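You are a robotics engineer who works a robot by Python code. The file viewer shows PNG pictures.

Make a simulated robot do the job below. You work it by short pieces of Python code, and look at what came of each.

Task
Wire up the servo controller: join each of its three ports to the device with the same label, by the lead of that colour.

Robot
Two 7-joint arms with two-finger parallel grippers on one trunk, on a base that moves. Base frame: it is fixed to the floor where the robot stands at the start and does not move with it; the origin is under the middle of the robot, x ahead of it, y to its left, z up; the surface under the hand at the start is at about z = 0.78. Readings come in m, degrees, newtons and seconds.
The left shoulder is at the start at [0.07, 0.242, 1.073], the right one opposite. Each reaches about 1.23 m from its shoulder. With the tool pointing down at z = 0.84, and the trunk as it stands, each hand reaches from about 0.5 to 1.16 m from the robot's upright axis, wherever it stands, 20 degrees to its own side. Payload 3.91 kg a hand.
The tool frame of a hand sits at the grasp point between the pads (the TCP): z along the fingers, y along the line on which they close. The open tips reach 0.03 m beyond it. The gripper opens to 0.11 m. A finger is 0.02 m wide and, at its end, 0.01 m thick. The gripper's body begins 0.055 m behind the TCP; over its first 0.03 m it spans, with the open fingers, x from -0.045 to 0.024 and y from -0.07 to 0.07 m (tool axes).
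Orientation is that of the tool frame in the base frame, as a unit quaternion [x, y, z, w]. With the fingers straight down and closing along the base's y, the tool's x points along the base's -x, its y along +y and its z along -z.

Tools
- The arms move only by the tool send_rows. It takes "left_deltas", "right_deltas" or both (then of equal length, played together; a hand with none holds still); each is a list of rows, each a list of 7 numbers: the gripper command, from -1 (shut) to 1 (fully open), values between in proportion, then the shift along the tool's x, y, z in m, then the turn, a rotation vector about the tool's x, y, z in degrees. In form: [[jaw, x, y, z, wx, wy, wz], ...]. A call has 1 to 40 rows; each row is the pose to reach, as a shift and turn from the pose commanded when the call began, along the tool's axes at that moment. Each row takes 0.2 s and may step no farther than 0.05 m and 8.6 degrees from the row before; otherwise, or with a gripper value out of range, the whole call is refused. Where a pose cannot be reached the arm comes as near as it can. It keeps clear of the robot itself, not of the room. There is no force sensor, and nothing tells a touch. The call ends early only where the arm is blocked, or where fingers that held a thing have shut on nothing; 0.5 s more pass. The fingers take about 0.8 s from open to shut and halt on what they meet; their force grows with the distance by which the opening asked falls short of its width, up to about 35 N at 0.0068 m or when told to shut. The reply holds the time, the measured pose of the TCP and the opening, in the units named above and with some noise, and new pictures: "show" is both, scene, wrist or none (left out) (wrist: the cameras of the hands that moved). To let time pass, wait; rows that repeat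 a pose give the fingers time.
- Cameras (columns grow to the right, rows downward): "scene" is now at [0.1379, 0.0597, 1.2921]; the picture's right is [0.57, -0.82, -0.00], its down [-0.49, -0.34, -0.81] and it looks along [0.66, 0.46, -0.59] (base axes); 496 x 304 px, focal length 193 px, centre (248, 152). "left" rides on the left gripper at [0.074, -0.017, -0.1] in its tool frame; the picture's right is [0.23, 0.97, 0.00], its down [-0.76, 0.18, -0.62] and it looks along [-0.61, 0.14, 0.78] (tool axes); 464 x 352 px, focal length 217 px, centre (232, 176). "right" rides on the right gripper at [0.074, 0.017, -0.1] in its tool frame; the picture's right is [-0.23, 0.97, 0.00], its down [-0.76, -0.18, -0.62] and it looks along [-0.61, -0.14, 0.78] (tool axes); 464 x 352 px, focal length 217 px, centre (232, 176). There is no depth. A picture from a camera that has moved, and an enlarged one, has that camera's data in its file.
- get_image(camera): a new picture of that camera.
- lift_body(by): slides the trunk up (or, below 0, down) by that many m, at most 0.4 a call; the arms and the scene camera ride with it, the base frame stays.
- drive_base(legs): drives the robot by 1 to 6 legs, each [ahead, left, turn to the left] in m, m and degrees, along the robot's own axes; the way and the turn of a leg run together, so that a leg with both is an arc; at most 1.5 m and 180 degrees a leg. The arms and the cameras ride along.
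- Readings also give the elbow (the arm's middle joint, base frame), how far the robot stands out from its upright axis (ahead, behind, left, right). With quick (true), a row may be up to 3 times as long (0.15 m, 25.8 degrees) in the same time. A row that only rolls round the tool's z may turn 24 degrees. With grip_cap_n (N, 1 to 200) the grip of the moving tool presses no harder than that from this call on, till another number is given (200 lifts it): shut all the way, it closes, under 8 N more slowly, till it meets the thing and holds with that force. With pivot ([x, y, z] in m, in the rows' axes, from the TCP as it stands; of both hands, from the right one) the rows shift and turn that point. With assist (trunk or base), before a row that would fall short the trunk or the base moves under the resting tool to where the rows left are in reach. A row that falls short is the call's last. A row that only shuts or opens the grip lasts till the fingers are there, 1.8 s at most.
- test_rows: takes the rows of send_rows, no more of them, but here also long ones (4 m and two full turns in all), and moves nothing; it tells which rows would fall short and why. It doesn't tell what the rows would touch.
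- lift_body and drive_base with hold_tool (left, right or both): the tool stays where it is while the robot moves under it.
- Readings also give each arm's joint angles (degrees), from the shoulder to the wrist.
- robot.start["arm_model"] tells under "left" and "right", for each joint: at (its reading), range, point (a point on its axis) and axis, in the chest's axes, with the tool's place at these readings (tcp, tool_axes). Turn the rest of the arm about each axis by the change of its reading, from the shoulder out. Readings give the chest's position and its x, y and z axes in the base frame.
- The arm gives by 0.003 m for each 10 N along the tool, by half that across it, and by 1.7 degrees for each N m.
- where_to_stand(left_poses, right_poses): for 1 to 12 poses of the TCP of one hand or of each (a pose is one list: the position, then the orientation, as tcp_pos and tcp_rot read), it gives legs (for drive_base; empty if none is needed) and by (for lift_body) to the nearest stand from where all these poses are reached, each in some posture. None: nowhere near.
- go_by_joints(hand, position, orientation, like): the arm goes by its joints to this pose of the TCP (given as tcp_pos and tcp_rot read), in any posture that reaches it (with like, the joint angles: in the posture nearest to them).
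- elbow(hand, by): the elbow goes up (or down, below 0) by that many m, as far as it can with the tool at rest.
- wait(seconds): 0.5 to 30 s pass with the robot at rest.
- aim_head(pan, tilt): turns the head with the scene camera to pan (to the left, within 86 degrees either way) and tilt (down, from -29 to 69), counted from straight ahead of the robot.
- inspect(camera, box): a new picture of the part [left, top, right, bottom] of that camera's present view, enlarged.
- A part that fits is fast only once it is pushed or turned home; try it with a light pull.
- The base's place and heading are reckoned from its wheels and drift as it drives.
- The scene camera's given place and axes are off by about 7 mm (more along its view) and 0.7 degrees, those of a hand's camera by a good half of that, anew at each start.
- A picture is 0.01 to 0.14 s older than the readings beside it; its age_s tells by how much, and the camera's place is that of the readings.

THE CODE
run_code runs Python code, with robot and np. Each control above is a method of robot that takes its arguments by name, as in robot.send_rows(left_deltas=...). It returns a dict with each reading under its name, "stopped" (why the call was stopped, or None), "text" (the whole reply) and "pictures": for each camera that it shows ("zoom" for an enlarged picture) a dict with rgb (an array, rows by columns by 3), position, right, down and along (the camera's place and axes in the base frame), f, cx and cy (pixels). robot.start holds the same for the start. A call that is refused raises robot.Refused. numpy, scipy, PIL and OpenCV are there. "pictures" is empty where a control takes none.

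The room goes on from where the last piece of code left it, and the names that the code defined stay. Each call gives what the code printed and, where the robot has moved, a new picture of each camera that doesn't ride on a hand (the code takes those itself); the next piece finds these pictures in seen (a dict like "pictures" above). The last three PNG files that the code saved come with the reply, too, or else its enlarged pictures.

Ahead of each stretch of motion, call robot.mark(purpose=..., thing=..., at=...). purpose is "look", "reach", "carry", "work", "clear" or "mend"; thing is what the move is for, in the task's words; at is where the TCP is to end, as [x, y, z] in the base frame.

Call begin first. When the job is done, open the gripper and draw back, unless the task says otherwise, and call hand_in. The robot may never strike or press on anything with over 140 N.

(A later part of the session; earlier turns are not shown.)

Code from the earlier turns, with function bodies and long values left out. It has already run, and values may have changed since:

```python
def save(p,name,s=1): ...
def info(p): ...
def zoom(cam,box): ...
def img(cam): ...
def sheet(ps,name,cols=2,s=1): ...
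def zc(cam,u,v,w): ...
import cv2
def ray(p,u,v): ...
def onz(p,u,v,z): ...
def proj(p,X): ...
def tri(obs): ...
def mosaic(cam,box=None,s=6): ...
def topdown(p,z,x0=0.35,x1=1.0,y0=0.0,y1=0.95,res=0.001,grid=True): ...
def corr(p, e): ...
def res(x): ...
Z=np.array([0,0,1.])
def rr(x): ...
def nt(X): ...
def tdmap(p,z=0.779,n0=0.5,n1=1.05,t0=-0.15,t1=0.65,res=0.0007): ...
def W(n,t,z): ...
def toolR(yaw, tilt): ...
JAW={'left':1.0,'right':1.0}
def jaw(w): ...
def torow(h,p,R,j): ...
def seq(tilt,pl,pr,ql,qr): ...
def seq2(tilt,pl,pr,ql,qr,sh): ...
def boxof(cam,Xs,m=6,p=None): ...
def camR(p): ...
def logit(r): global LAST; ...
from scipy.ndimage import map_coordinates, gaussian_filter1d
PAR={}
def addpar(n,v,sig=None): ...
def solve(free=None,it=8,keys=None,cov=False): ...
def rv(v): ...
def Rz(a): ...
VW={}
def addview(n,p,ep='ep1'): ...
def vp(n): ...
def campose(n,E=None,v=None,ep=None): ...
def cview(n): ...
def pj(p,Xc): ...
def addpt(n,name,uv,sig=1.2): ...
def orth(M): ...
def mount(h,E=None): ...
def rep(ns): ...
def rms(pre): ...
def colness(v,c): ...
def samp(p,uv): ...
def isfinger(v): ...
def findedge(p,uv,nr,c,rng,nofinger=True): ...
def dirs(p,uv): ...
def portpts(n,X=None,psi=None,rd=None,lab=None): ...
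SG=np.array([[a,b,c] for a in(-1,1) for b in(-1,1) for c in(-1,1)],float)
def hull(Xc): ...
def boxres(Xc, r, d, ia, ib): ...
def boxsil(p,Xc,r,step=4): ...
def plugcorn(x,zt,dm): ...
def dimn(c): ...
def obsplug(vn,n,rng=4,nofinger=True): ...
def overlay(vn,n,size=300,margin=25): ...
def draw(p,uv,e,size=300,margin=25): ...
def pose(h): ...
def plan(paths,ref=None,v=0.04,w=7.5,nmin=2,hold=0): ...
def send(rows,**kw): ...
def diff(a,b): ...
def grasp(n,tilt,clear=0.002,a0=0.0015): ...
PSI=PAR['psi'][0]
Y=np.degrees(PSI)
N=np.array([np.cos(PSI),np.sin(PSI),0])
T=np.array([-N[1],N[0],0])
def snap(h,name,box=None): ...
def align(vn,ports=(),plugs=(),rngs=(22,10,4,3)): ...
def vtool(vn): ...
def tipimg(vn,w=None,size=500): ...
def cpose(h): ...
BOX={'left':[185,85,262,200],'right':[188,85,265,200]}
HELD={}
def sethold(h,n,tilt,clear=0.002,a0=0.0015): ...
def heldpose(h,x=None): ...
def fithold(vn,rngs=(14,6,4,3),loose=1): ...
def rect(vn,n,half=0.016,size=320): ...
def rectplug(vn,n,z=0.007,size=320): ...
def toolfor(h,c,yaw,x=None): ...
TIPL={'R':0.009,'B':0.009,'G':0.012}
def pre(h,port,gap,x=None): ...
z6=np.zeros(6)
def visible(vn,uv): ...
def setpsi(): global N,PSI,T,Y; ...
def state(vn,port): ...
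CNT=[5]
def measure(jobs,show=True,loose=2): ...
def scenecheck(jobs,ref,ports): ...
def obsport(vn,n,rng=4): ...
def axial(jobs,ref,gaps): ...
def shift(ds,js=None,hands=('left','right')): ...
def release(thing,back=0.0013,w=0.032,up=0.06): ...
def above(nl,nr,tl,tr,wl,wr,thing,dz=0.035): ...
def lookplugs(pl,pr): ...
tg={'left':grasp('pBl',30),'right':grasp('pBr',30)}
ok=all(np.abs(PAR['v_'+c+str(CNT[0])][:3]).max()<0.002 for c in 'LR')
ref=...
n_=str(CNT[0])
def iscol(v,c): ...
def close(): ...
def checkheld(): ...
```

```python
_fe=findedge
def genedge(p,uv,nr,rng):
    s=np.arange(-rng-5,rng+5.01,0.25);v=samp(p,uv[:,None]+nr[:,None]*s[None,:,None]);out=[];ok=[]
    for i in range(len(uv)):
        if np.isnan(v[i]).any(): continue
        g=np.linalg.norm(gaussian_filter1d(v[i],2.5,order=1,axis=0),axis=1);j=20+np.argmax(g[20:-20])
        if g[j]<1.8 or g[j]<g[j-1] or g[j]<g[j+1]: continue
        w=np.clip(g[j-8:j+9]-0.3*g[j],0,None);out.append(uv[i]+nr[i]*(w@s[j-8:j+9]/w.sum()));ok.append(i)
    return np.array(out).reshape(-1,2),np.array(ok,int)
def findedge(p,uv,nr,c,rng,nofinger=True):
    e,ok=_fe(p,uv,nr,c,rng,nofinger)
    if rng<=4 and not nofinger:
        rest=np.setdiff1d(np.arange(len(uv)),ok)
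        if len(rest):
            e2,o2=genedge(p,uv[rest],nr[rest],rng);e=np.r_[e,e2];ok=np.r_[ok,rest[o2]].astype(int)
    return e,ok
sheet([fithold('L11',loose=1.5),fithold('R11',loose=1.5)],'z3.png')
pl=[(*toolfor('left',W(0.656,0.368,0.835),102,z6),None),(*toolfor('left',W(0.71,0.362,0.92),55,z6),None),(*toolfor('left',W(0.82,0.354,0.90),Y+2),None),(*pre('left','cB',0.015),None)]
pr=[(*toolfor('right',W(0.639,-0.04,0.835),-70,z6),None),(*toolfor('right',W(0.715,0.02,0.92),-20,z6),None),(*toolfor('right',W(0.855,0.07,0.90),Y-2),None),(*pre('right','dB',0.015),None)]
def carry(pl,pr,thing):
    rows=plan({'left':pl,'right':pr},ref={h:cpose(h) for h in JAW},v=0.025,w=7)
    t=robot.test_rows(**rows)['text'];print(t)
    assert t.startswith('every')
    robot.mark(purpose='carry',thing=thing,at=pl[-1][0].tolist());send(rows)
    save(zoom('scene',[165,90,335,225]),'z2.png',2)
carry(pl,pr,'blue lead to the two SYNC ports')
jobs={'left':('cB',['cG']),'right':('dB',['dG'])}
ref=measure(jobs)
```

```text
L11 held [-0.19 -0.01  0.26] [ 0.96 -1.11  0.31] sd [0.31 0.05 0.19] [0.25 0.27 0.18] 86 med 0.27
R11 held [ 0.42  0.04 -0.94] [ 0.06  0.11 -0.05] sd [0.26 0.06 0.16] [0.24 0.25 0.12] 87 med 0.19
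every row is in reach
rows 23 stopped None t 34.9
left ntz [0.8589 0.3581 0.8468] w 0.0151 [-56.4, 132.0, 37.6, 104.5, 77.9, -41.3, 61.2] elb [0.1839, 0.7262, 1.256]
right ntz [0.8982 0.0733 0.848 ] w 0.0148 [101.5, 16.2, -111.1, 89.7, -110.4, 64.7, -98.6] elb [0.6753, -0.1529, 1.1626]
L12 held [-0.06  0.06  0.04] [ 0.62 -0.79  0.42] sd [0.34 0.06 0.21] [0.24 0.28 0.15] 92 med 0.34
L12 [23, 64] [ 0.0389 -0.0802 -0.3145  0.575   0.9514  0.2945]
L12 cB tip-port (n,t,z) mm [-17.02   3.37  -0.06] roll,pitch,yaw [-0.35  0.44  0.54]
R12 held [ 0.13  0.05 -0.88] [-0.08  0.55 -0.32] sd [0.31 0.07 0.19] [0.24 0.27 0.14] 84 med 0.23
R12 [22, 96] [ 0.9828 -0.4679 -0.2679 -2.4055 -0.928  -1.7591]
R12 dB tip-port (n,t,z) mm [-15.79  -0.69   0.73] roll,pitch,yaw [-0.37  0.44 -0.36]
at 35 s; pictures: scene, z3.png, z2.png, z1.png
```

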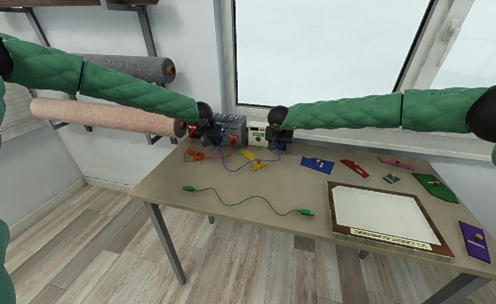

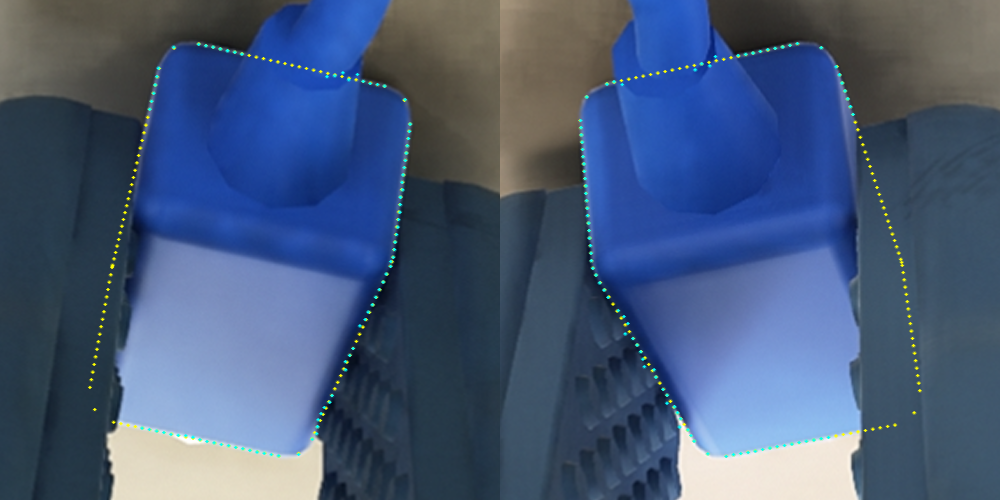

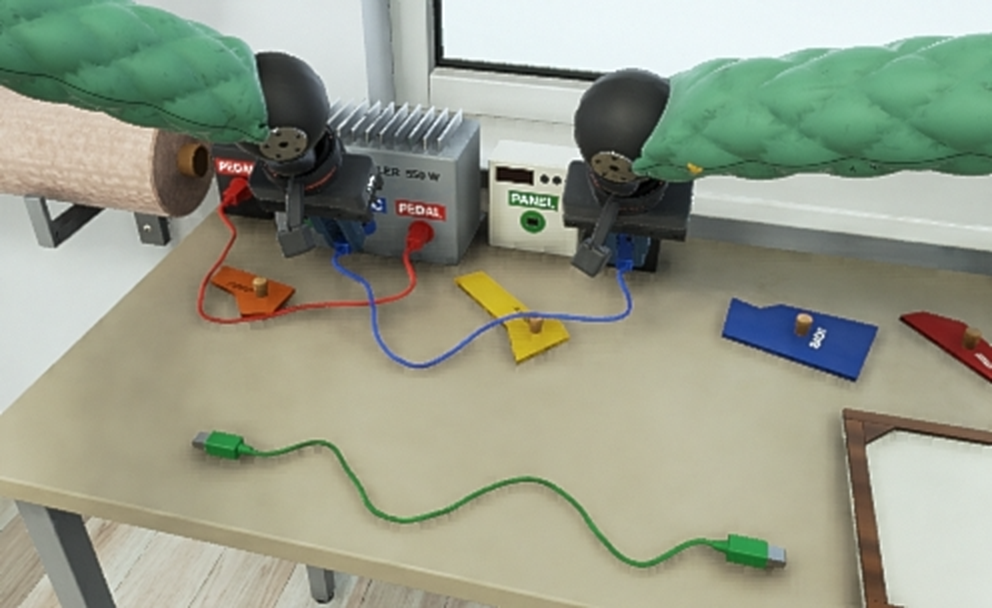

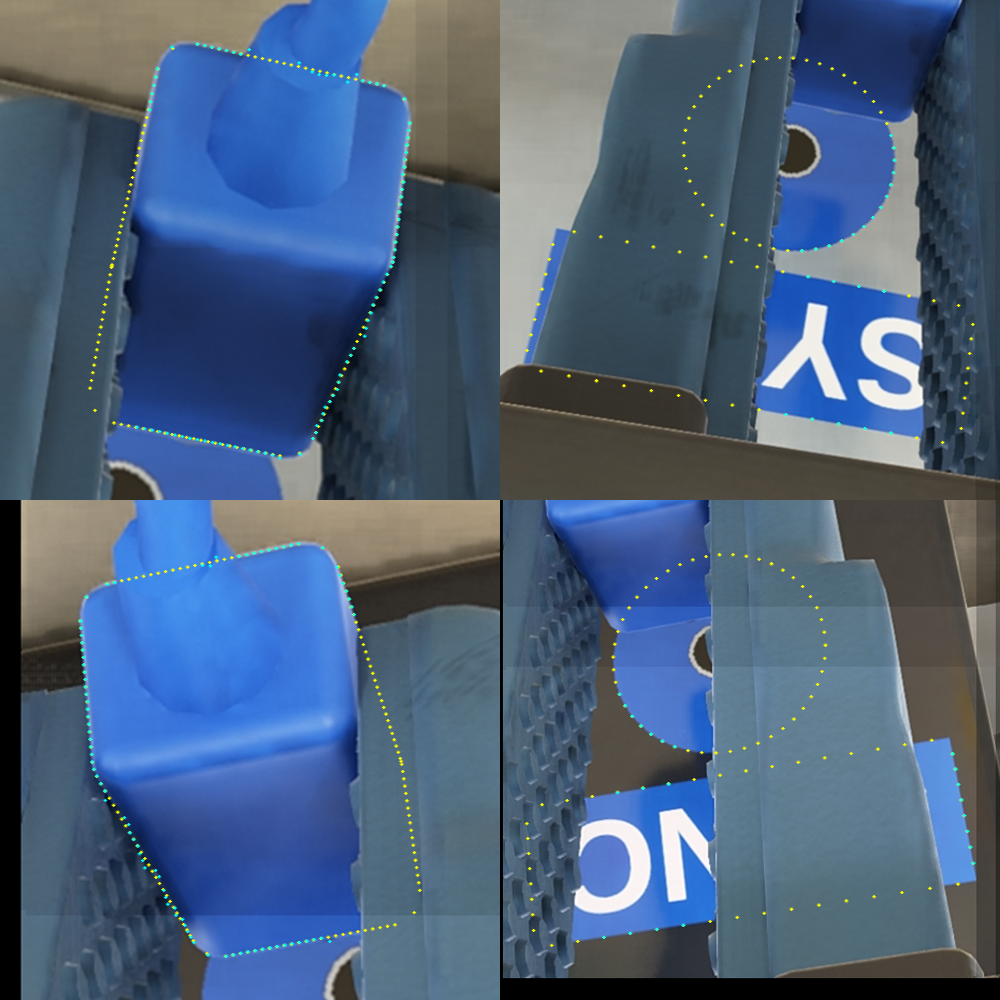

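```python
def approach(jobs,ref,gap=0.003):
    send(plan({h:[(*pre(h,jobs[h][0],gap),None)] for h in jobs},ref=ref,v=0.006))
approach(jobs,ref)
ref=measure(jobs)
save(zc('scene',255,158,60),'z2.png')
```

```text
rows 3 stopped None t 35.9
left ntz [0.8728 0.3535 0.8456] w 0.0151 [-57.3, 133.3, 38.0, 102.7, 78.8, -40.5, 59.8] elb [0.1944, 0.7194, 1.2562]
right ntz [0.9126 0.0749 0.8452] w 0.0148 [100.8, 15.9, -110.8, 87.9, -110.5, 63.5, -100.2] elb [0.6747, -0.1527, 1.1586]
L13 held [0.11 0.07 0.02] [ 0.35 -1.65  0.3 ] sd [0.32 0.05 0.2 ] [0.26 0.29 0.15] 88 med 0.36
L13 [16, 82] [ 0.5782  0.7915 -0.8611 -1.3856  3.4213  0.3319]
L13 cB tip-port (n,t,z) mm [-2.9  -1.19 -0.22] roll,pitch,yaw [-0.37 -0.77 -0.29]
R13 held [ 0.26  0.1  -0.88] [ 0.1  -0.14  0.03] sd [0.3  0.07 0.19] [0.28 0.29 0.16] 76 med 0.31
R13 [18, 96] [-0.5489  0.5982  0.0375 -1.7387 -1.0178 -0.5747]
R13 dB tip-port (n,t,z) mm [-2.25  0.74 -1.15] roll,pitch,yaw [ 0.29 -0.59  0.51]
at 36 s; pictures: scene, z1.png, z2.png
```

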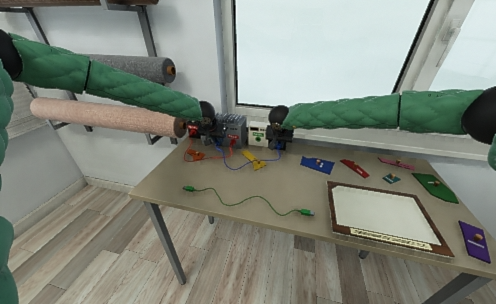

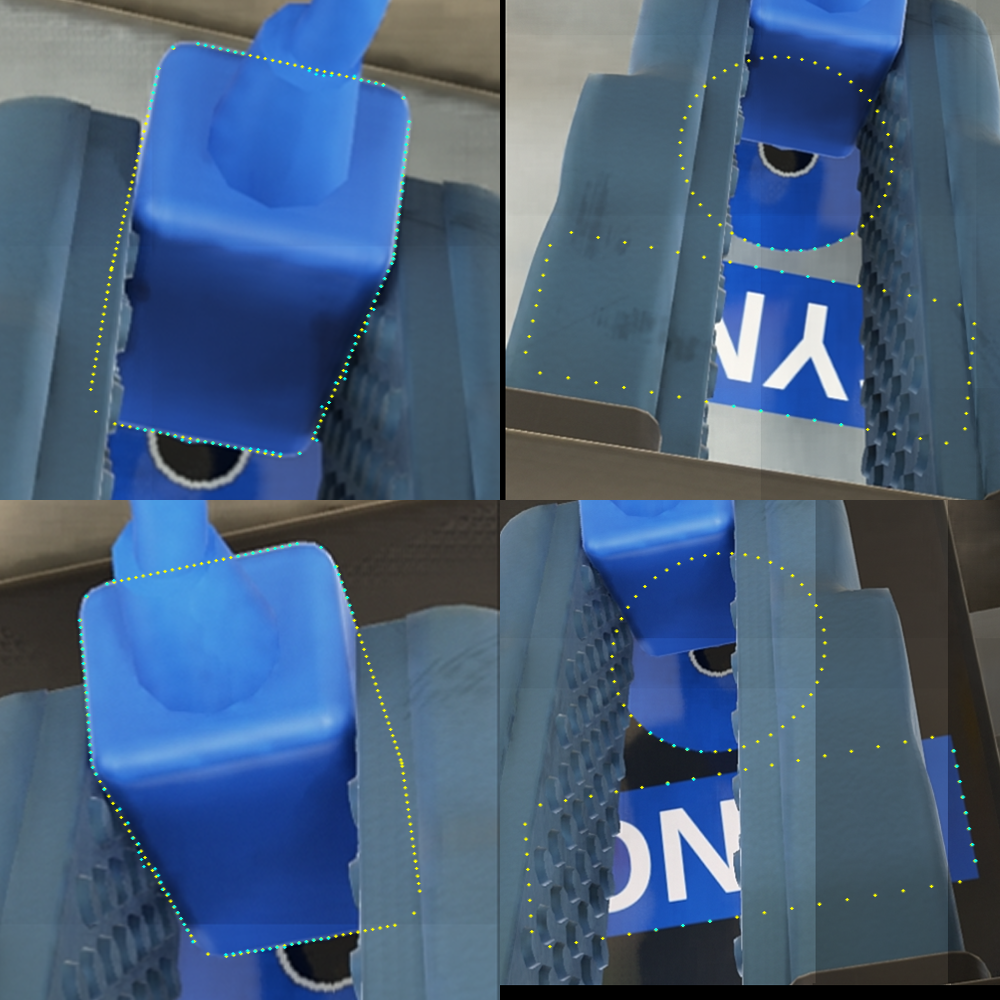

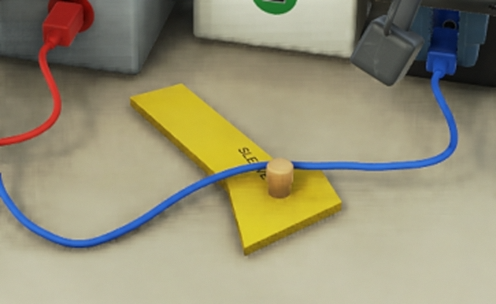

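```python
HELD['left']['x']=np.r_[np.array([-0.05,0.04,0.12])/1000,np.radians([0.6,-1.2,0.33])]
HELD['right']['x']=np.r_[np.array([0.3,0.06,-0.9])/1000,np.radians([0.05,0.15,-0.08])]
robot.mark(purpose='work',thing='push the blue plugs into the SYNC ports',at=pre('left','cB',-0.009)[0].tolist())
send(axial(jobs,ref,[0.0018,0.0005,-0.001,-0.003]))
ref=measure(jobs)
```

```text
rows 4 stopped None t 37.0
left ntz [0.8789 0.3553 0.847 ] w 0.0151 [-57.6, 134.1, 38.1, 101.4, 80.4, -41.1, 59.0] elb [0.2007, 0.7159, 1.2585]
right ntz [0.9167 0.075  0.8479] w 0.0148 [100.7, 15.6, -110.5, 86.6, -108.9, 63.9, -101.5] elb [0.6744, -0.1488, 1.1565]
L14 held [0.06 0.05 0.1 ] [ 0.53 -1.8   0.22] sd [0.35 0.06 0.21] [0.24 0.31 0.15] 89 med 0.3
L14 [15, 83] [-0.0333  0.1879 -1.3358  1.1296  2.7124 -1.5513]
L14 cB tip-port (n,t,z) mm [ 2.79 -0.07  0.22] roll,pitch,yaw [ 0.2  -0.14  0.27]
R14 held [ 0.03  0.17 -0.74] [-0.04  0.1   0.17] sd [0.27 0.06 0.17] [0.26 0.26 0.15] 83 med 0.25
R14 [18, 96] [ 0.0468 -0.2459 -0.2883 -0.9627  2.0623 -1.8481]
R14 dB tip-port (n,t,z) mm [1.64 0.47 0.41] roll,pitch,yaw [0.07 0.68 0.31]
at 37 s; pictures: scene, z1.png
```

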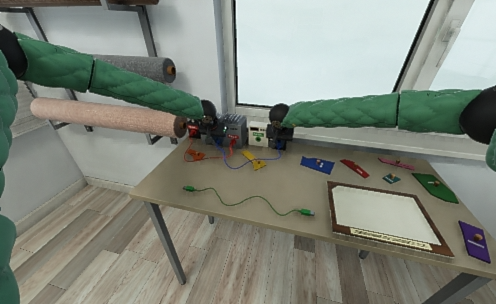

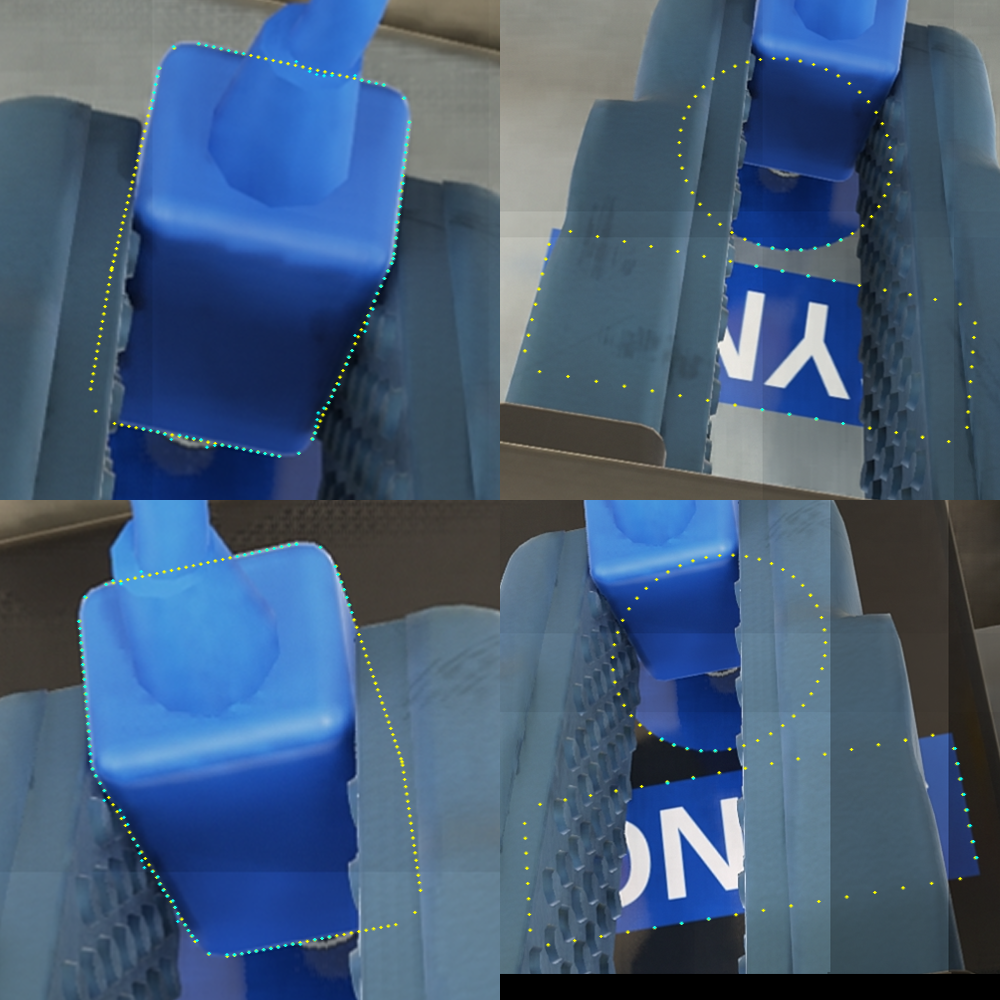

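```python
def push(ds,off):
    rows={}
    for h in JAW: rows.update(shift([d*N+off.get(h,0*N) for d in ds],hands=[h]))
    send(rows)
push([0.001,0.003,0.0055,0.008,0.0097],{'right':-0.0005*T-0.0006*Z,'left':-0.0002*Z})
ref=measure(jobs,loose=3)
```

```text
rows 5 stopped None t 38.4
left ntz [0.8872 0.3539 0.8465] w 0.015 [-58.2, 134.7, 38.4, 100.0, 81.8, -41.1, 57.7] elb [0.2106, 0.7122, 1.2589]
right ntz [0.9237 0.0752 0.8479] w 0.0148 [100.4, 15.2, -110.4, 85.0, -108.4, 63.8, -102.6] elb [0.6754, -0.1439, 1.156]
L15 held [-0.04  0.04  0.17] [ 0.55 -1.71  0.21] sd [0.31 0.05 0.19] [0.24 0.27 0.17] 90 med 0.27
L15 [13, 85] [-0.2074  0.1692  0.4817 -1.0564  0.5539 -1.5124]
L15 cB tip-port (n,t,z) mm [ 9.17 -0.07  0.2 ] roll,pitch,yaw [0.28 0.2  0.23]
R15 held [ 0.2   0.13 -0.84] [-0.08 -0.11  0.16] sd [0.28 0.06 0.17] [0.26 0.26 0.17] 82 med 0.2
R15 [16, 96] [ 0.9091 -0.4133 -0.0137 -1.0779  1.6368 -1.2939]
R15 dB tip-port (n,t,z) mm [9.18 0.51 0.17] roll,pitch,yaw [-0.06  0.62  0.23]
at 38 s; pictures: scene, z1.png
```

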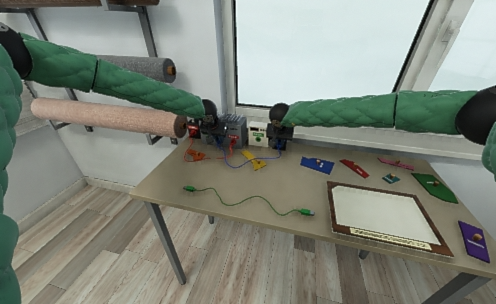

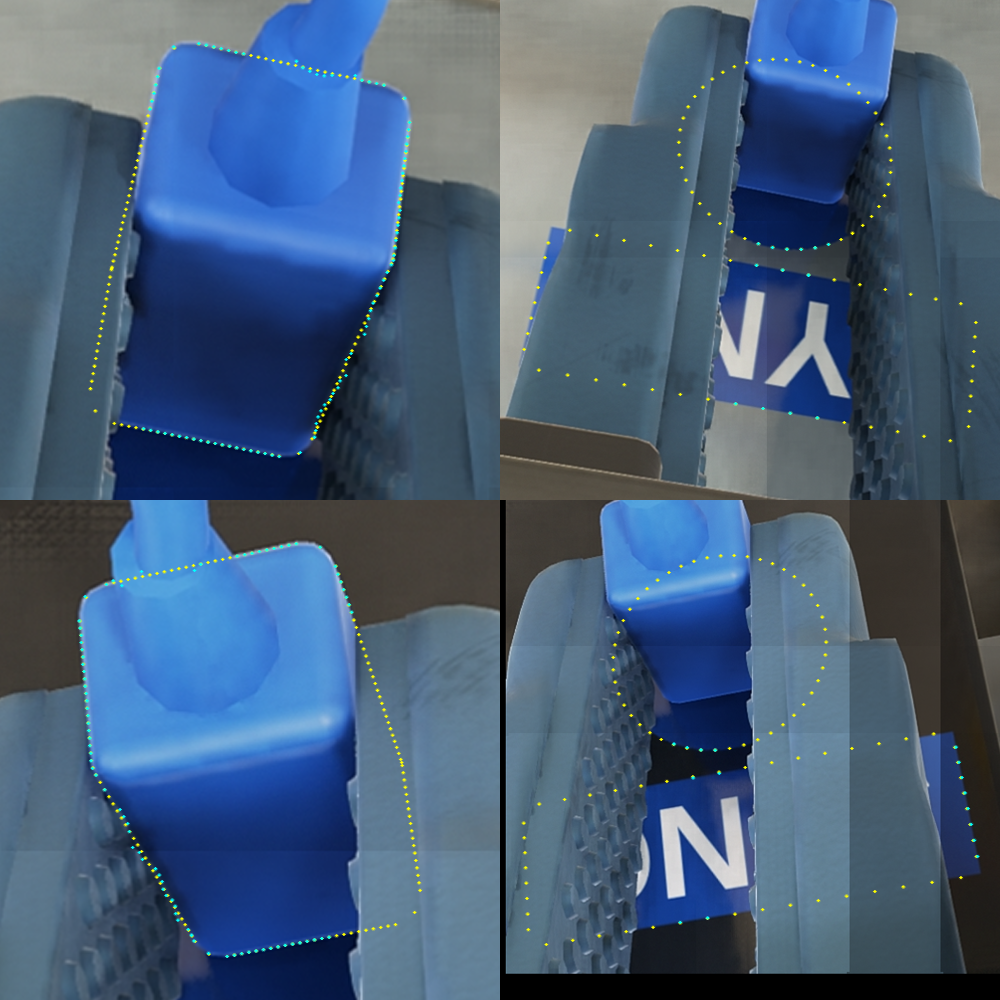

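```python
robot.mark(purpose='work',thing='light pull on the blue plugs',at=pre('left','cB',-0.008)[0].tolist())
send(shift([-0.003*N,-0.005*N]))
ref=measure(jobs,loose=3,show=False)
```

```text
rows 2 stopped None t 39.0
left ntz [0.887  0.3537 0.8463] w 0.015 [-57.9, 134.6, 38.2, 100.6, 80.8, -41.0, 58.7] elb [0.2062, 0.7132, 1.256]
right ntz [0.9234 0.0749 0.8475] w 0.0148 [100.5, 15.4, -110.5, 85.8, -109.4, 63.6, -101.7] elb [0.676, -0.1463, 1.1575]
L16 held [-0.07  0.02  0.19] [ 0.56 -1.69  0.12] sd [0.31 0.05 0.19] [0.24 0.27 0.2 ] 89 med 0.26
L16 [13, 85] [ 1.5916  1.1186 -0.0606  1.6925  4.0202  2.0935]
L16 cB tip-port (n,t,z) mm [ 9.31 -0.09  0.2 ] roll,pitch,yaw [ 0.4  -0.08  0.35]
R16 held [ 0.    0.17 -0.71] [-0.15  0.12  0.15] sd [0.28 0.06 0.17] [0.27 0.27 0.15] 85 med 0.26
R16 [17, 96] [ 0.1748  0.755   0.081  -1.5875  0.502   0.0774]
R16 dB tip-port (n,t,z) mm [8.79 0.48 0.27] roll,pitch,yaw [-0.    0.11  0.22]
at 39 s; pictures: scene, 532_zoom.png, 533_zoom.png, 534_zoom.png
```

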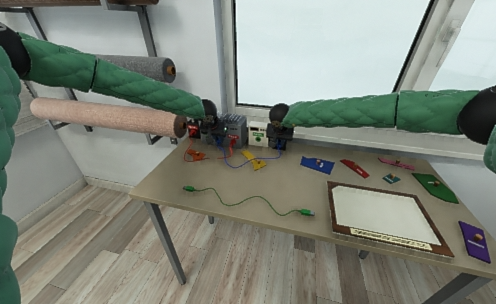

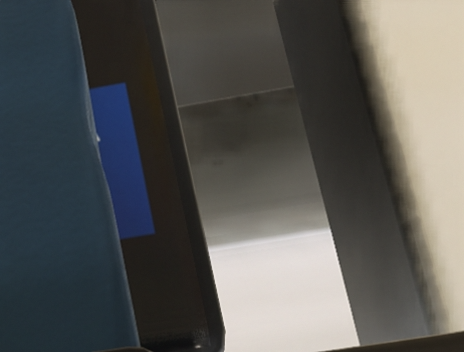

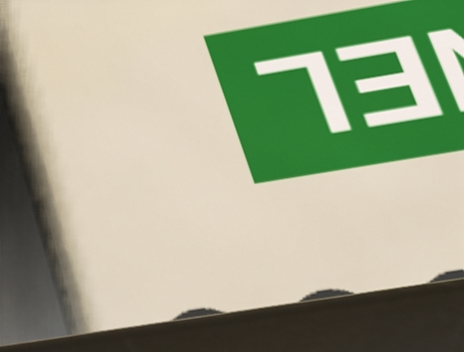

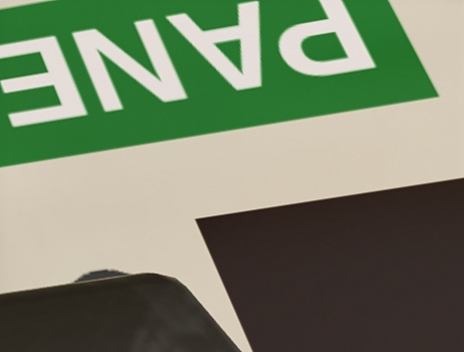

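```python
release('blue lead',back=0.0015)
sheet([zoom('left',[100,30,300,182]),zoom('right',[130,30,330,182]),zoom('scene',[180,108,300,180])],'z1.png',3)
if LAST['stopped'] is None and min(LAST['left_width'],LAST['right_width'])>0.025:
    above('pGl','pGr',30,32,0.028,0.028,'both plugs of the green lead')
    ref=lookplugs(['pGl'],['pGr'])
    tg={'left':grasp('pGl',30),'right':grasp('pGr',32)}
    for h in tg: print(h,diff(ref[h],tg[h]))
    n_=str(CNT[0]);sheet([overlay('L'+n_,'pGl',500,50),overlay('R'+n_,'pGr',500,50)],'z2.png')
save(zoom('scene',[165,90,335,225]),'z3.png',2)
```

```text
rows 7 stopped None t 41.6
left ntz [0.859  0.3557 0.8979] w 0.0319 [-52.8, 131.6, 38.8, 104.7, 82.9, -44.8, 56.6] elb [0.1669, 0.7168, 1.275]
right ntz [0.8934 0.0757 0.9   ] w 0.0316 [104.1, 17.0, -108.8, 90.9, -107.5, 66.9, -100.2] elb [0.6725, -0.1622, 1.1916]
every row is in reach
rows 14 stopped None t 45.6
left ntz [0.6041 0.3463 0.8457] w 0.0287 [-50.4, 134.3, 34.2, 128.0, 85.7, -82.8, 161.1] elb [0.1776, 0.7085, 1.298]
right ntz [ 0.5992 -0.0425  0.8469] w 0.029 [106.9, 20.5, -114.7, 117.4, -83.1, 98.6, 2.4] elb [0.6661, -0.1972, 1.2107]
L17 [128] [-1.288  -0.3004  0.4552 -1.841   0.4536 -0.4039]
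{'pl_L17_pGl': (0.3, 128)}
R17 [131] [ 1.2709 -0.7305  0.9926 -0.1971  0.9668 -0.2214]
{'pl_R17_pGr': (0.23, 131)}
left (array([ 0.84,  0.61, 32.29]), array([-0.11, -0.3 , -0.  ]))
right (array([ 0.04, -3.58, 33.32]), array([-0.22, -0.23,  0.04]))
at 46 s; pictures: scene, z1.png, z2.png, z3.png
```

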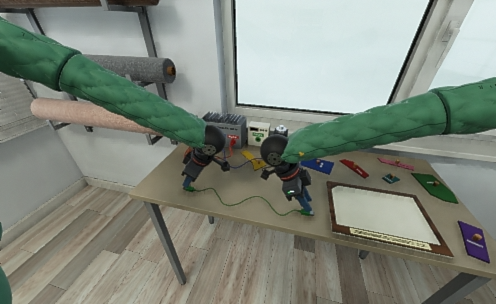

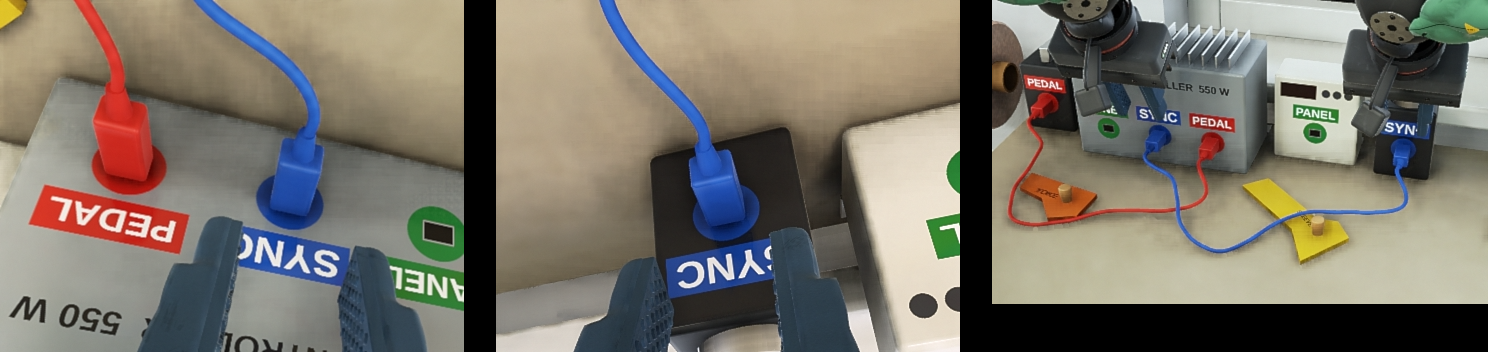

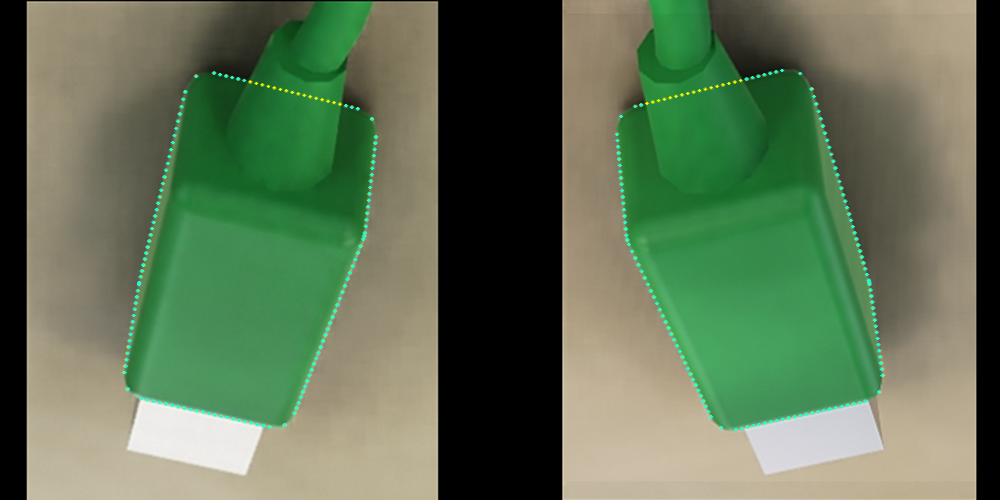

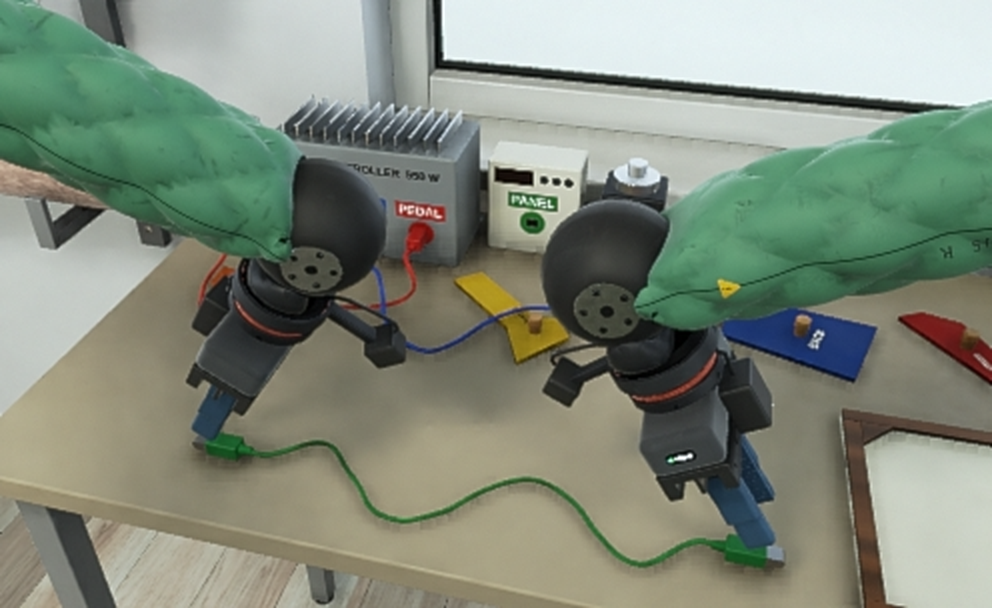

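```python
send(plan({h:[(*tg[h],None)] for h in tg},ref=ref,v=0.011))
ref=lookplugs(['pGl'],['pGr'])
ee=[diff(ref[h],tg[h]) for h in tg];print(ee)
if max(np.abs(e[0]).max() for e in ee)<1.6:
    close();sethold('left','pGl',30);sethold('right','pGr',32);checkheld()
def gtip(L=0.012,Wd=0.012,H=0.008,cl=0.0025,ch=0.001):
    return np.array([[0.014+a,s*Wd/2,u*z] for s in(-1,1) for u in (-1,1) for a,z in ((0,H/2),(L-cl,H/2),(L,H/2-ch))])
ims=[]
for vn,n in (('L1','pGl'),('L2','pGl'),('S1','pGr'),('R1','pGr'),('L17','pGl'),('L10','pGl')):
    x=PAR[n];X=np.array([x[0],x[1],PAR['zt'][0]+0.007])+gtip()@Rz(x[2]).T;ims.append(draw(VW[vn],proj(cview(vn),X),[],400,15))
sheet(ims+[rect('L5','cG',0.01,400),rect('R15','dG',0.01,400)],'z2.png',4)
```

```text
rows 4 stopped None t 46.9
left ntz [0.6014 0.345  0.8132] w 0.0287 [-53.3, 135.4, 33.3, 127.7, 83.5, -80.9, 163.3] elb [0.1974, 0.7085, 1.2858]
right ntz [ 0.5992 -0.0372  0.8134] w 0.029 [104.4, 19.5, -115.9, 116.6, -85.3, 97.2, 3.3] elb [0.6745, -0.1914, 1.1874]
L18 [111] [-0.6232  0.0396  1.1172  0.3193  0.4923 -0.8899]
{'pl_L18_pGl': (0.43, 111)}
R18 [127] [-0.3295 -0.0846  1.0036  1.1252  1.2288 -0.9887]
{'pl_R18_pGr': (0.39, 127)}
[(array([-1.45, -0.8 ,  0.68]), array([-0.1 , -0.28, -0.03])), (array([-0.69,  1.7 , -0.37]), array([0.18, 0.11, 0.03]))]
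at 47 s; pictures: scene, z2.png
```

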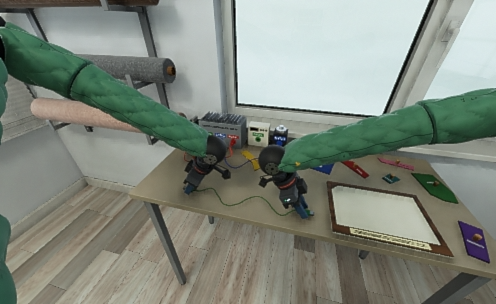

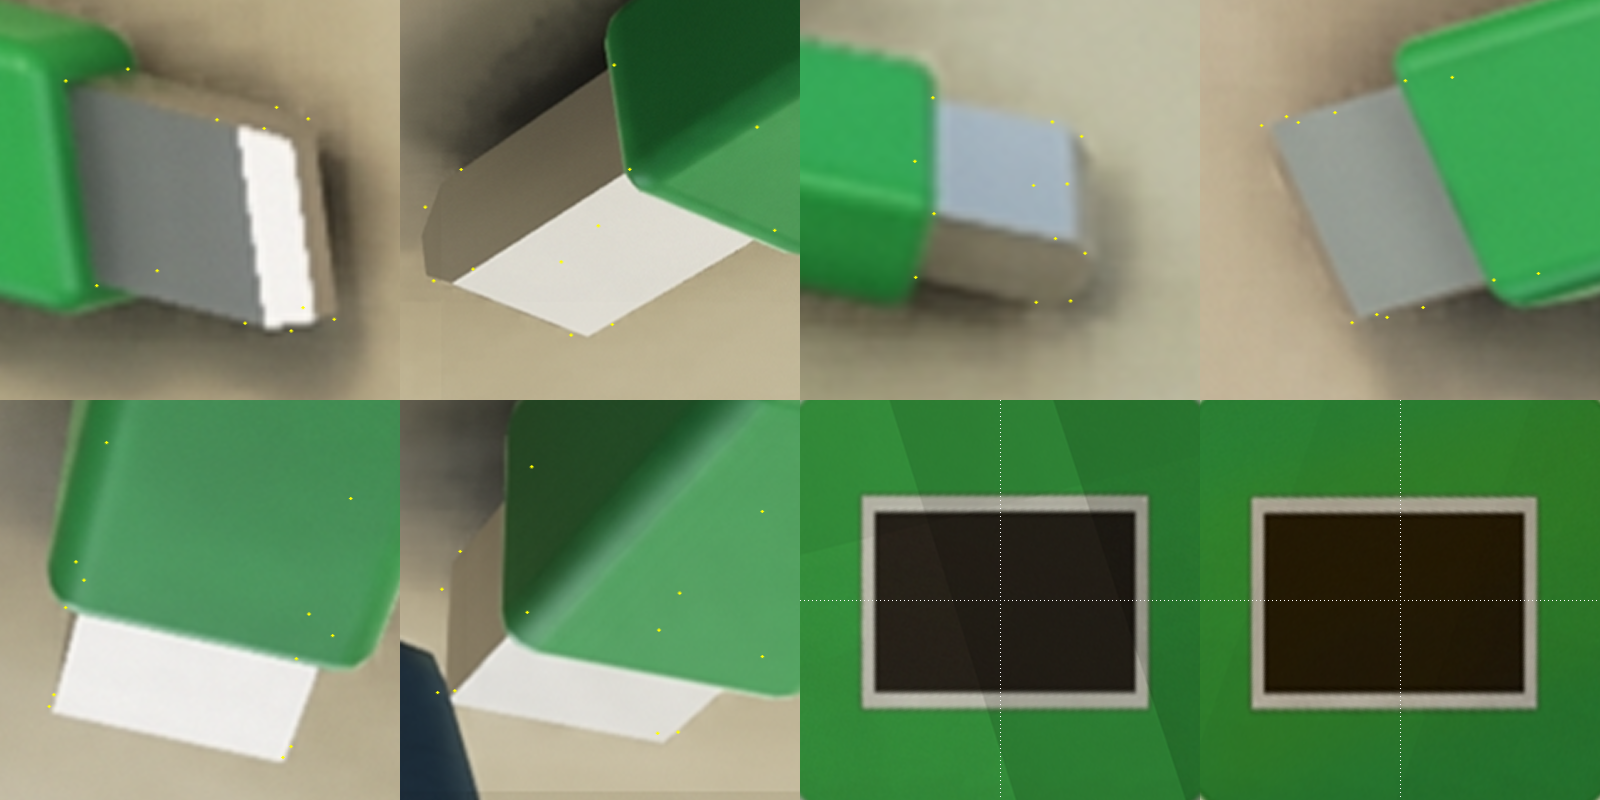

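```python
rows={}
for h in tg:
    d=ref[h][1].inv().apply(tg[h][0]-ref[h][0])*0.7;rows[h+'_deltas']=[[-1]+d.tolist()+[0,0,0]]
send(rows)
if max(LAST['left_width'],LAST['right_width'])>0.017: print('not shut yet')
sethold('left','pGl',30);sethold('right','pGr',32);checkheld()
```

```text
rows 1 stopped None t 47.7
left ntz [0.6017 0.3442 0.8149] w 0.0147 [-53.3, 135.4, 33.3, 127.5, 83.6, -80.8, 163.0] elb [0.1946, 0.7083, 1.2851]
right ntz [ 0.5992 -0.0372  0.8118] w 0.0148 [104.3, 19.6, -115.9, 116.5, -85.4, 97.2, 3.1] elb [0.6738, -0.191, 1.1819]
L19 held [ 0.38 -0.12 -0.9 ] [ 0.19 -1.51 -0.68] sd [0.3  0.05 0.19] [0.24 0.27 0.14] 92 med 0.24
R19 held [1.33 0.02 0.77] [ 0.02 -0.5  -0.27] sd [0.31 0.07 0.17] [0.23 0.25 0.13] 80 med 0.14
at 48 s; pictures: scene, z1.png
```

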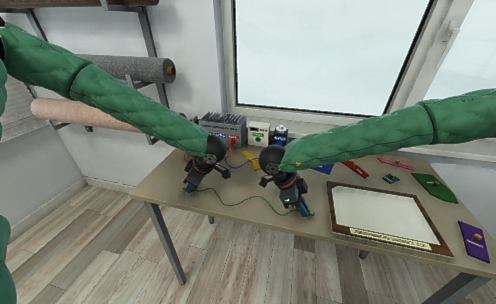

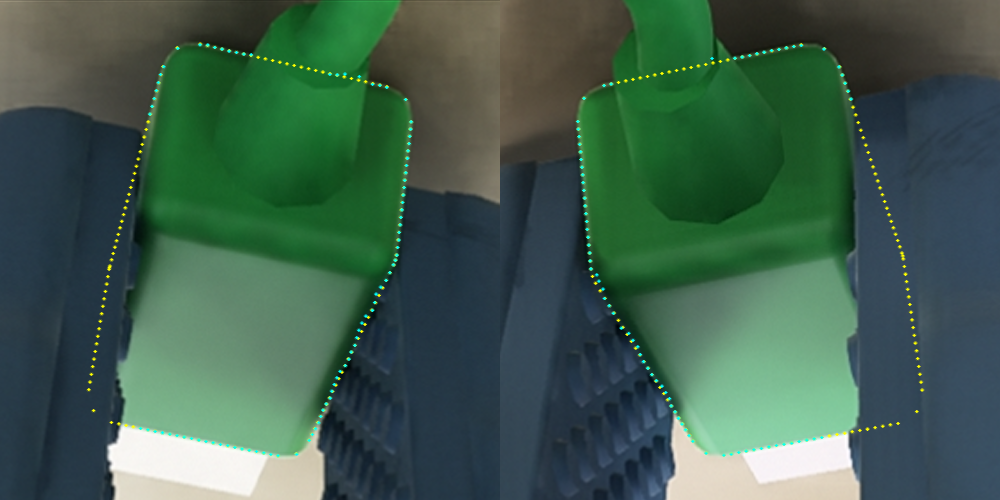

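```python
PAR['dimG']=PAR['dimR'].copy()
pl=[(*toolfor('left',W(0.607,0.36,0.838),104,z6),None),(*toolfor('left',W(0.675,0.395,0.95),55,z6),None),(*toolfor('left',W(0.82,0.417,0.925),Y+2),None),(*pre('left','cG',0.012),None)]
pr=[(*toolfor('right',W(0.604,-0.048,0.838),-68,z6),None),(*toolfor('right',W(0.68,0.065,0.95),-18,z6),None),(*toolfor('right',W(0.855,0.168,0.925),Y-2),None),(*pre('right','dG',0.012),None)]
carry(pl,pr,'green lead to the two PANEL ports')
jobs={'left':('cG',['cB']),'right':('dG',['dB'])}
PLUGGED={'cR','dR','cB','dB'}
_vis=visible
def visible(vn,uv):
    m=_vis(vn,uv);c=cview(vn)
    for n in PLUGGED:
        X=PAR[n]-0.02*N+(SG*[0.021,0.009,0.008])@Rz(PSI).T
        if ((X-c['position'])@c['along']).min()<0.02: continue
        hh=cv2.convexHull(proj(c,X).astype(np.float32));m&=np.array([cv2.pointPolygonTest(hh,(float(a),float(b)),True)<-3 for a,b in uv])
    return m
ref=measure(jobs)
sheet([img('left'),img('right')],'z3.png',s=1.3)
```

```text
every row is in reach
rows 27 stopped None t 53.6
left ntz [0.8582 0.4215 0.847 ] w 0.0147 [-53.4, 129.4, 32.8, 102.7, 80.9, -39.5, 54.8] elb [0.152, 0.7331, 1.2619]
right ntz [0.9095 0.1793 0.8453] w 0.0148 [99.6, 5.6, -109.9, 79.9, -110.0, 65.8, -97.7] elb [0.658, -0.0547, 1.1492]
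L20 held [ 1.59  0.05 -1.68] [ 0.18 -2.07 -0.23] sd [0.47 0.08 0.29] [0.26 0.39 0.15] 89 med 0.52
L20 [23, 78] [ 0.6919  1.1319 -0.5976 -1.5399  2.206   1.031 ]
L20 cG tip-port (n,t,z) mm [-13.58   3.01  -0.62] roll,pitch,yaw [ 0.41 -0.64  0.55]
R20 held [ 1.93 -0.14  0.4 ] [ 0.08 -0.86 -0.46] sd [0.34 0.07 0.19] [0.27 0.28 0.15] 75 med 0.27
R20 [22, 79] [-0.3576  0.741  -0.0092  0.5879 -2.0822 -0.6507]
R20 dG tip-port (n,t,z) mm [-9.21 -0.9  -1.03] roll,pitch,yaw [-0.49 -0.11 -0.63]
at 54 s; pictures: scene, z2.png, z1.png, z3.png
```

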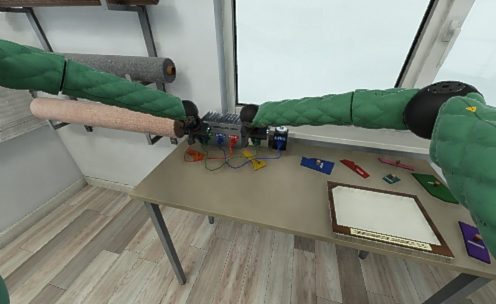

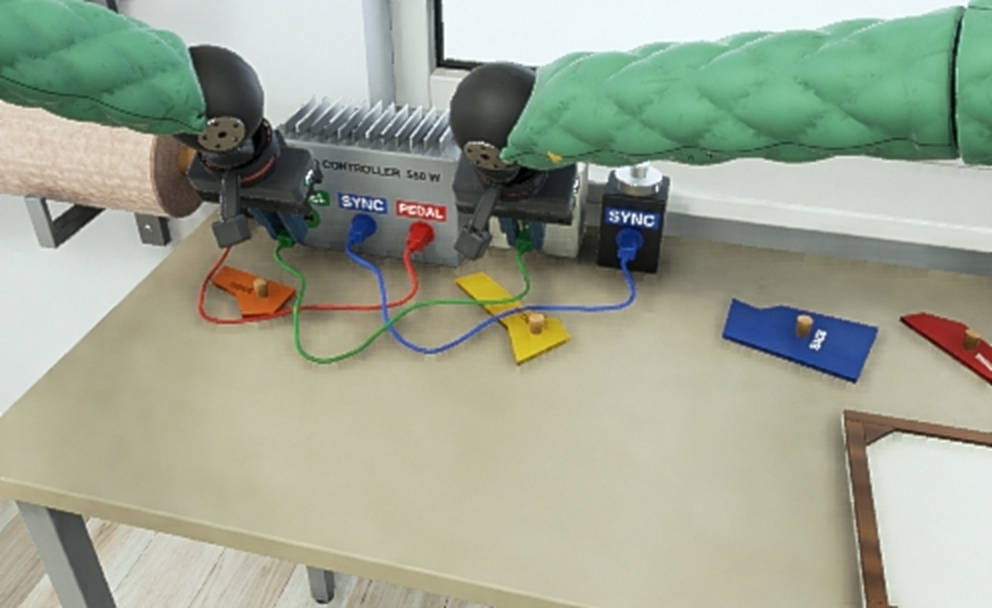

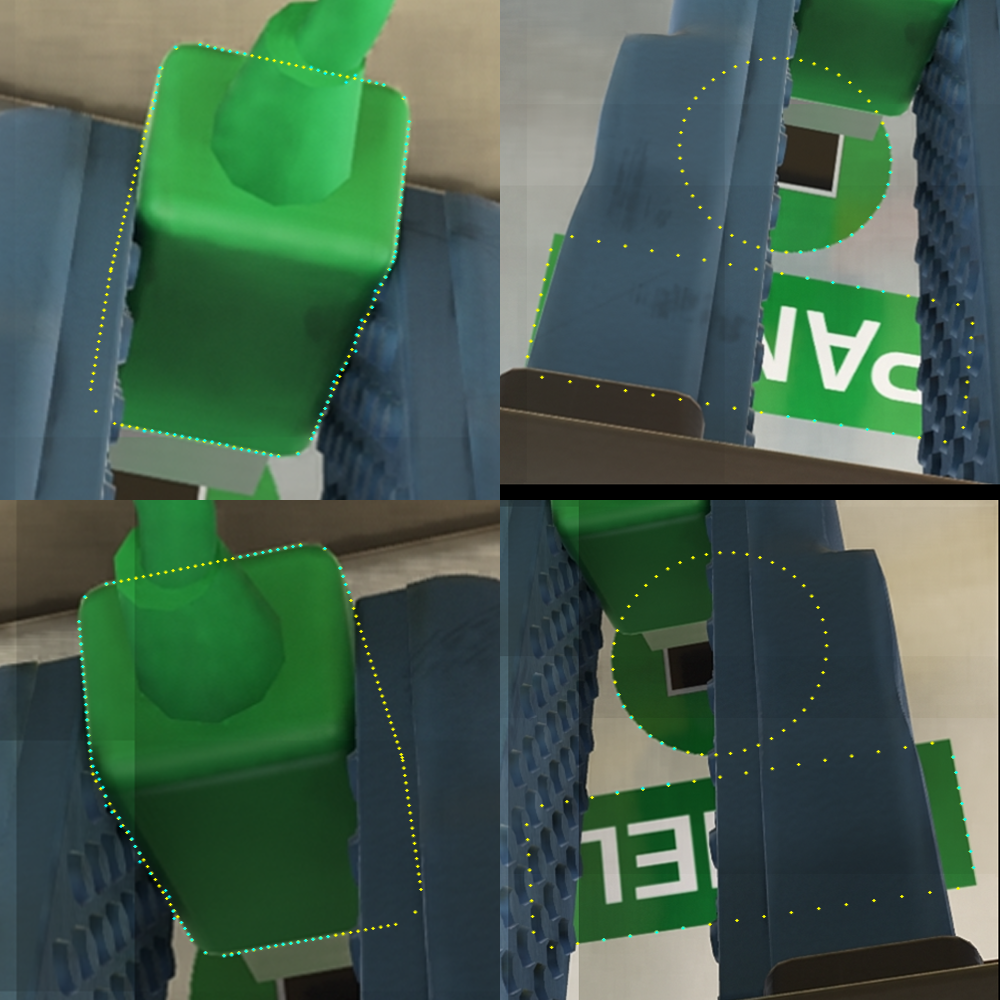

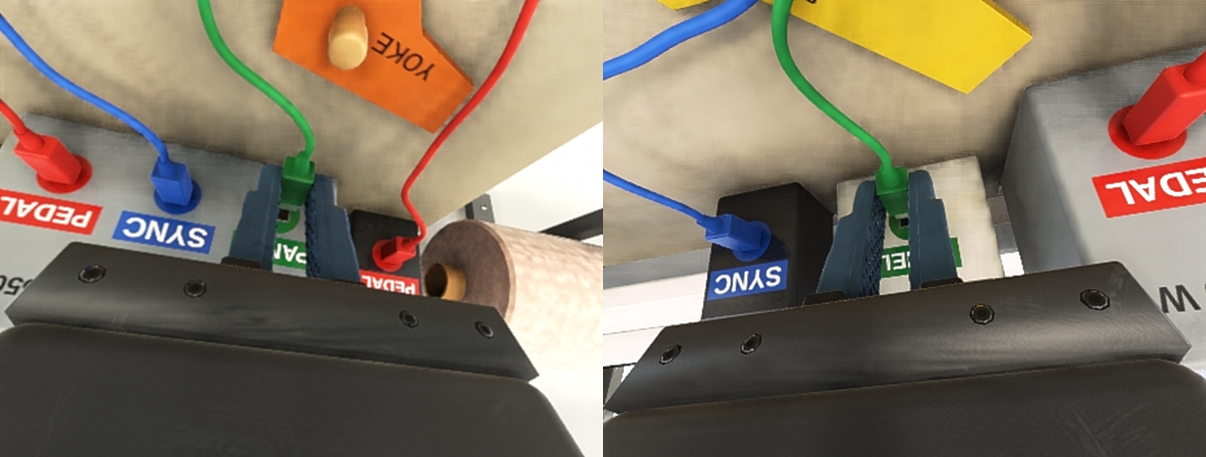

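```python
PAR['dimG']=np.array([0.02788,0.01590,0.01387,0.002]);TIPL['G']=0.0122
XG={'left':np.r_[np.array([0.65,-0.05,-1.08])/1000,np.radians([0.2,-1.75,-0.45])],'right':np.r_[np.array([1.4,-0.06,0.72])/1000,np.radians([0.05,-0.7,-0.36])]}
for h in XG: HELD[h]['x']=XG[h].copy()
# tip corners on the table, to learn their place on the plug
for vn,n,pts,x0 in (('L17','pGl',[(127,449),(246,475)],0),('R17','pGr',[(765,474.5),(883,449)],500)):
    p=VW[vn];o,R=campose(vn);dm=PAR['dimG'];uv=boxsil(p,(plugcorn(PAR[n],PAR['zt'],dm)-o)@R,dm[3])[0]
    c=(uv.min(0)+uv.max(0))/2;s=500/((uv.max(0)-uv.min(0)).max()+100)
    for q in pts:
        u=(np.array(q)-[x0,0]-250)/s+c;X=onz(cview(vn),*u,PAR['zt'][0]+0.011);print(vn,(X-np.r_[PAR[n][:2],PAR['zt'][0]+.007])@Rz(PAR[n][2])*1000)
approach(jobs,ref,0.0022)
def gmeasure():
    ref=measure(jobs,show=False);ims=[]
    for h in XG:
        HELD[h]['x']=XG[h].copy();vn=h[0].upper()+str(CNT[0]);state(vn,jobs[h][0])
        p,R=ref[h];pc,Rp=heldpose(h);Rw=R.as_matrix()@Rp;cw=p+R.apply(pc);c=cview(vn)
        X=cw+np.array([[0.0244,s*0.0059,0.004] for s in (-1,1)])@Rw.T
        Hh=PAR[jobs[h][0]]-0.0002*N+np.array([s*0.0065*T+u*0.0045*Z for s in (-1,1) for u in (0,1)])
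        ims.append(draw(c,proj(c,X),proj(c,Hh),600,35))
    sheet(ims,'z1.png');return ref
ref=gmeasure()
```

```text
L17 [24.8786 -5.8704  4.    ]
L17 [24.8908  5.9469  4.    ]
R17 [24.8007 -5.8859  4.    ]
R17 [24.7547  5.7435  4.    ]
rows 3 stopped None t 54.7
left ntz [0.8709 0.421  0.8469] w 0.0147 [-54.4, 130.2, 33.8, 100.5, 84.1, -39.0, 51.8] elb [0.1644, 0.7296, 1.2586]
right ntz [0.9152 0.1798 0.845 ] w 0.0148 [99.5, 5.8, -109.7, 79.5, -110.1, 64.8, -98.9] elb [0.6563, -0.0545, 1.1503]
L21 held [ 1.21  0.09 -1.5 ] [ 0.17 -1.82  0.27] sd [0.43 0.08 0.27] [0.25 0.35 0.23] 93 med 0.29
L21 [14, 78] [ 0.5845  0.3289 -1.4069  0.9343  0.103  -0.4636]
L21 cG tip-port (n,t,z) mm [-0.5   0.7  -0.07] roll,pitch,yaw [-0.42  0.25  0.48]
R21 held [ 0.83 -0.28  2.11] [-1.06 -8.43 -2.34] sd [0.41 0.1  0.23] [0.26 0.41 0.25] 64 med 0.21
R21 [20, 80] [ 1.4023 -1.4304 -0.5347  2.4562 -2.2185 -0.1736]
R21 dG tip-port (n,t,z) mm [-5.16 -0.64  5.13] roll,pitch,yaw [-1.08 -7.78 -1.53]
L21 cG tip-port (n,t,z) mm [-1.04  0.22  0.35] roll,pitch,yaw [-0.4   0.31 -0.25]
R21 dG tip-port (n,t,z) mm [-4.36  0.45  0.2 ] roll,pitch,yaw [-0.01 -0.05  0.44]
at 55 s; pictures: scene, z1.png
```

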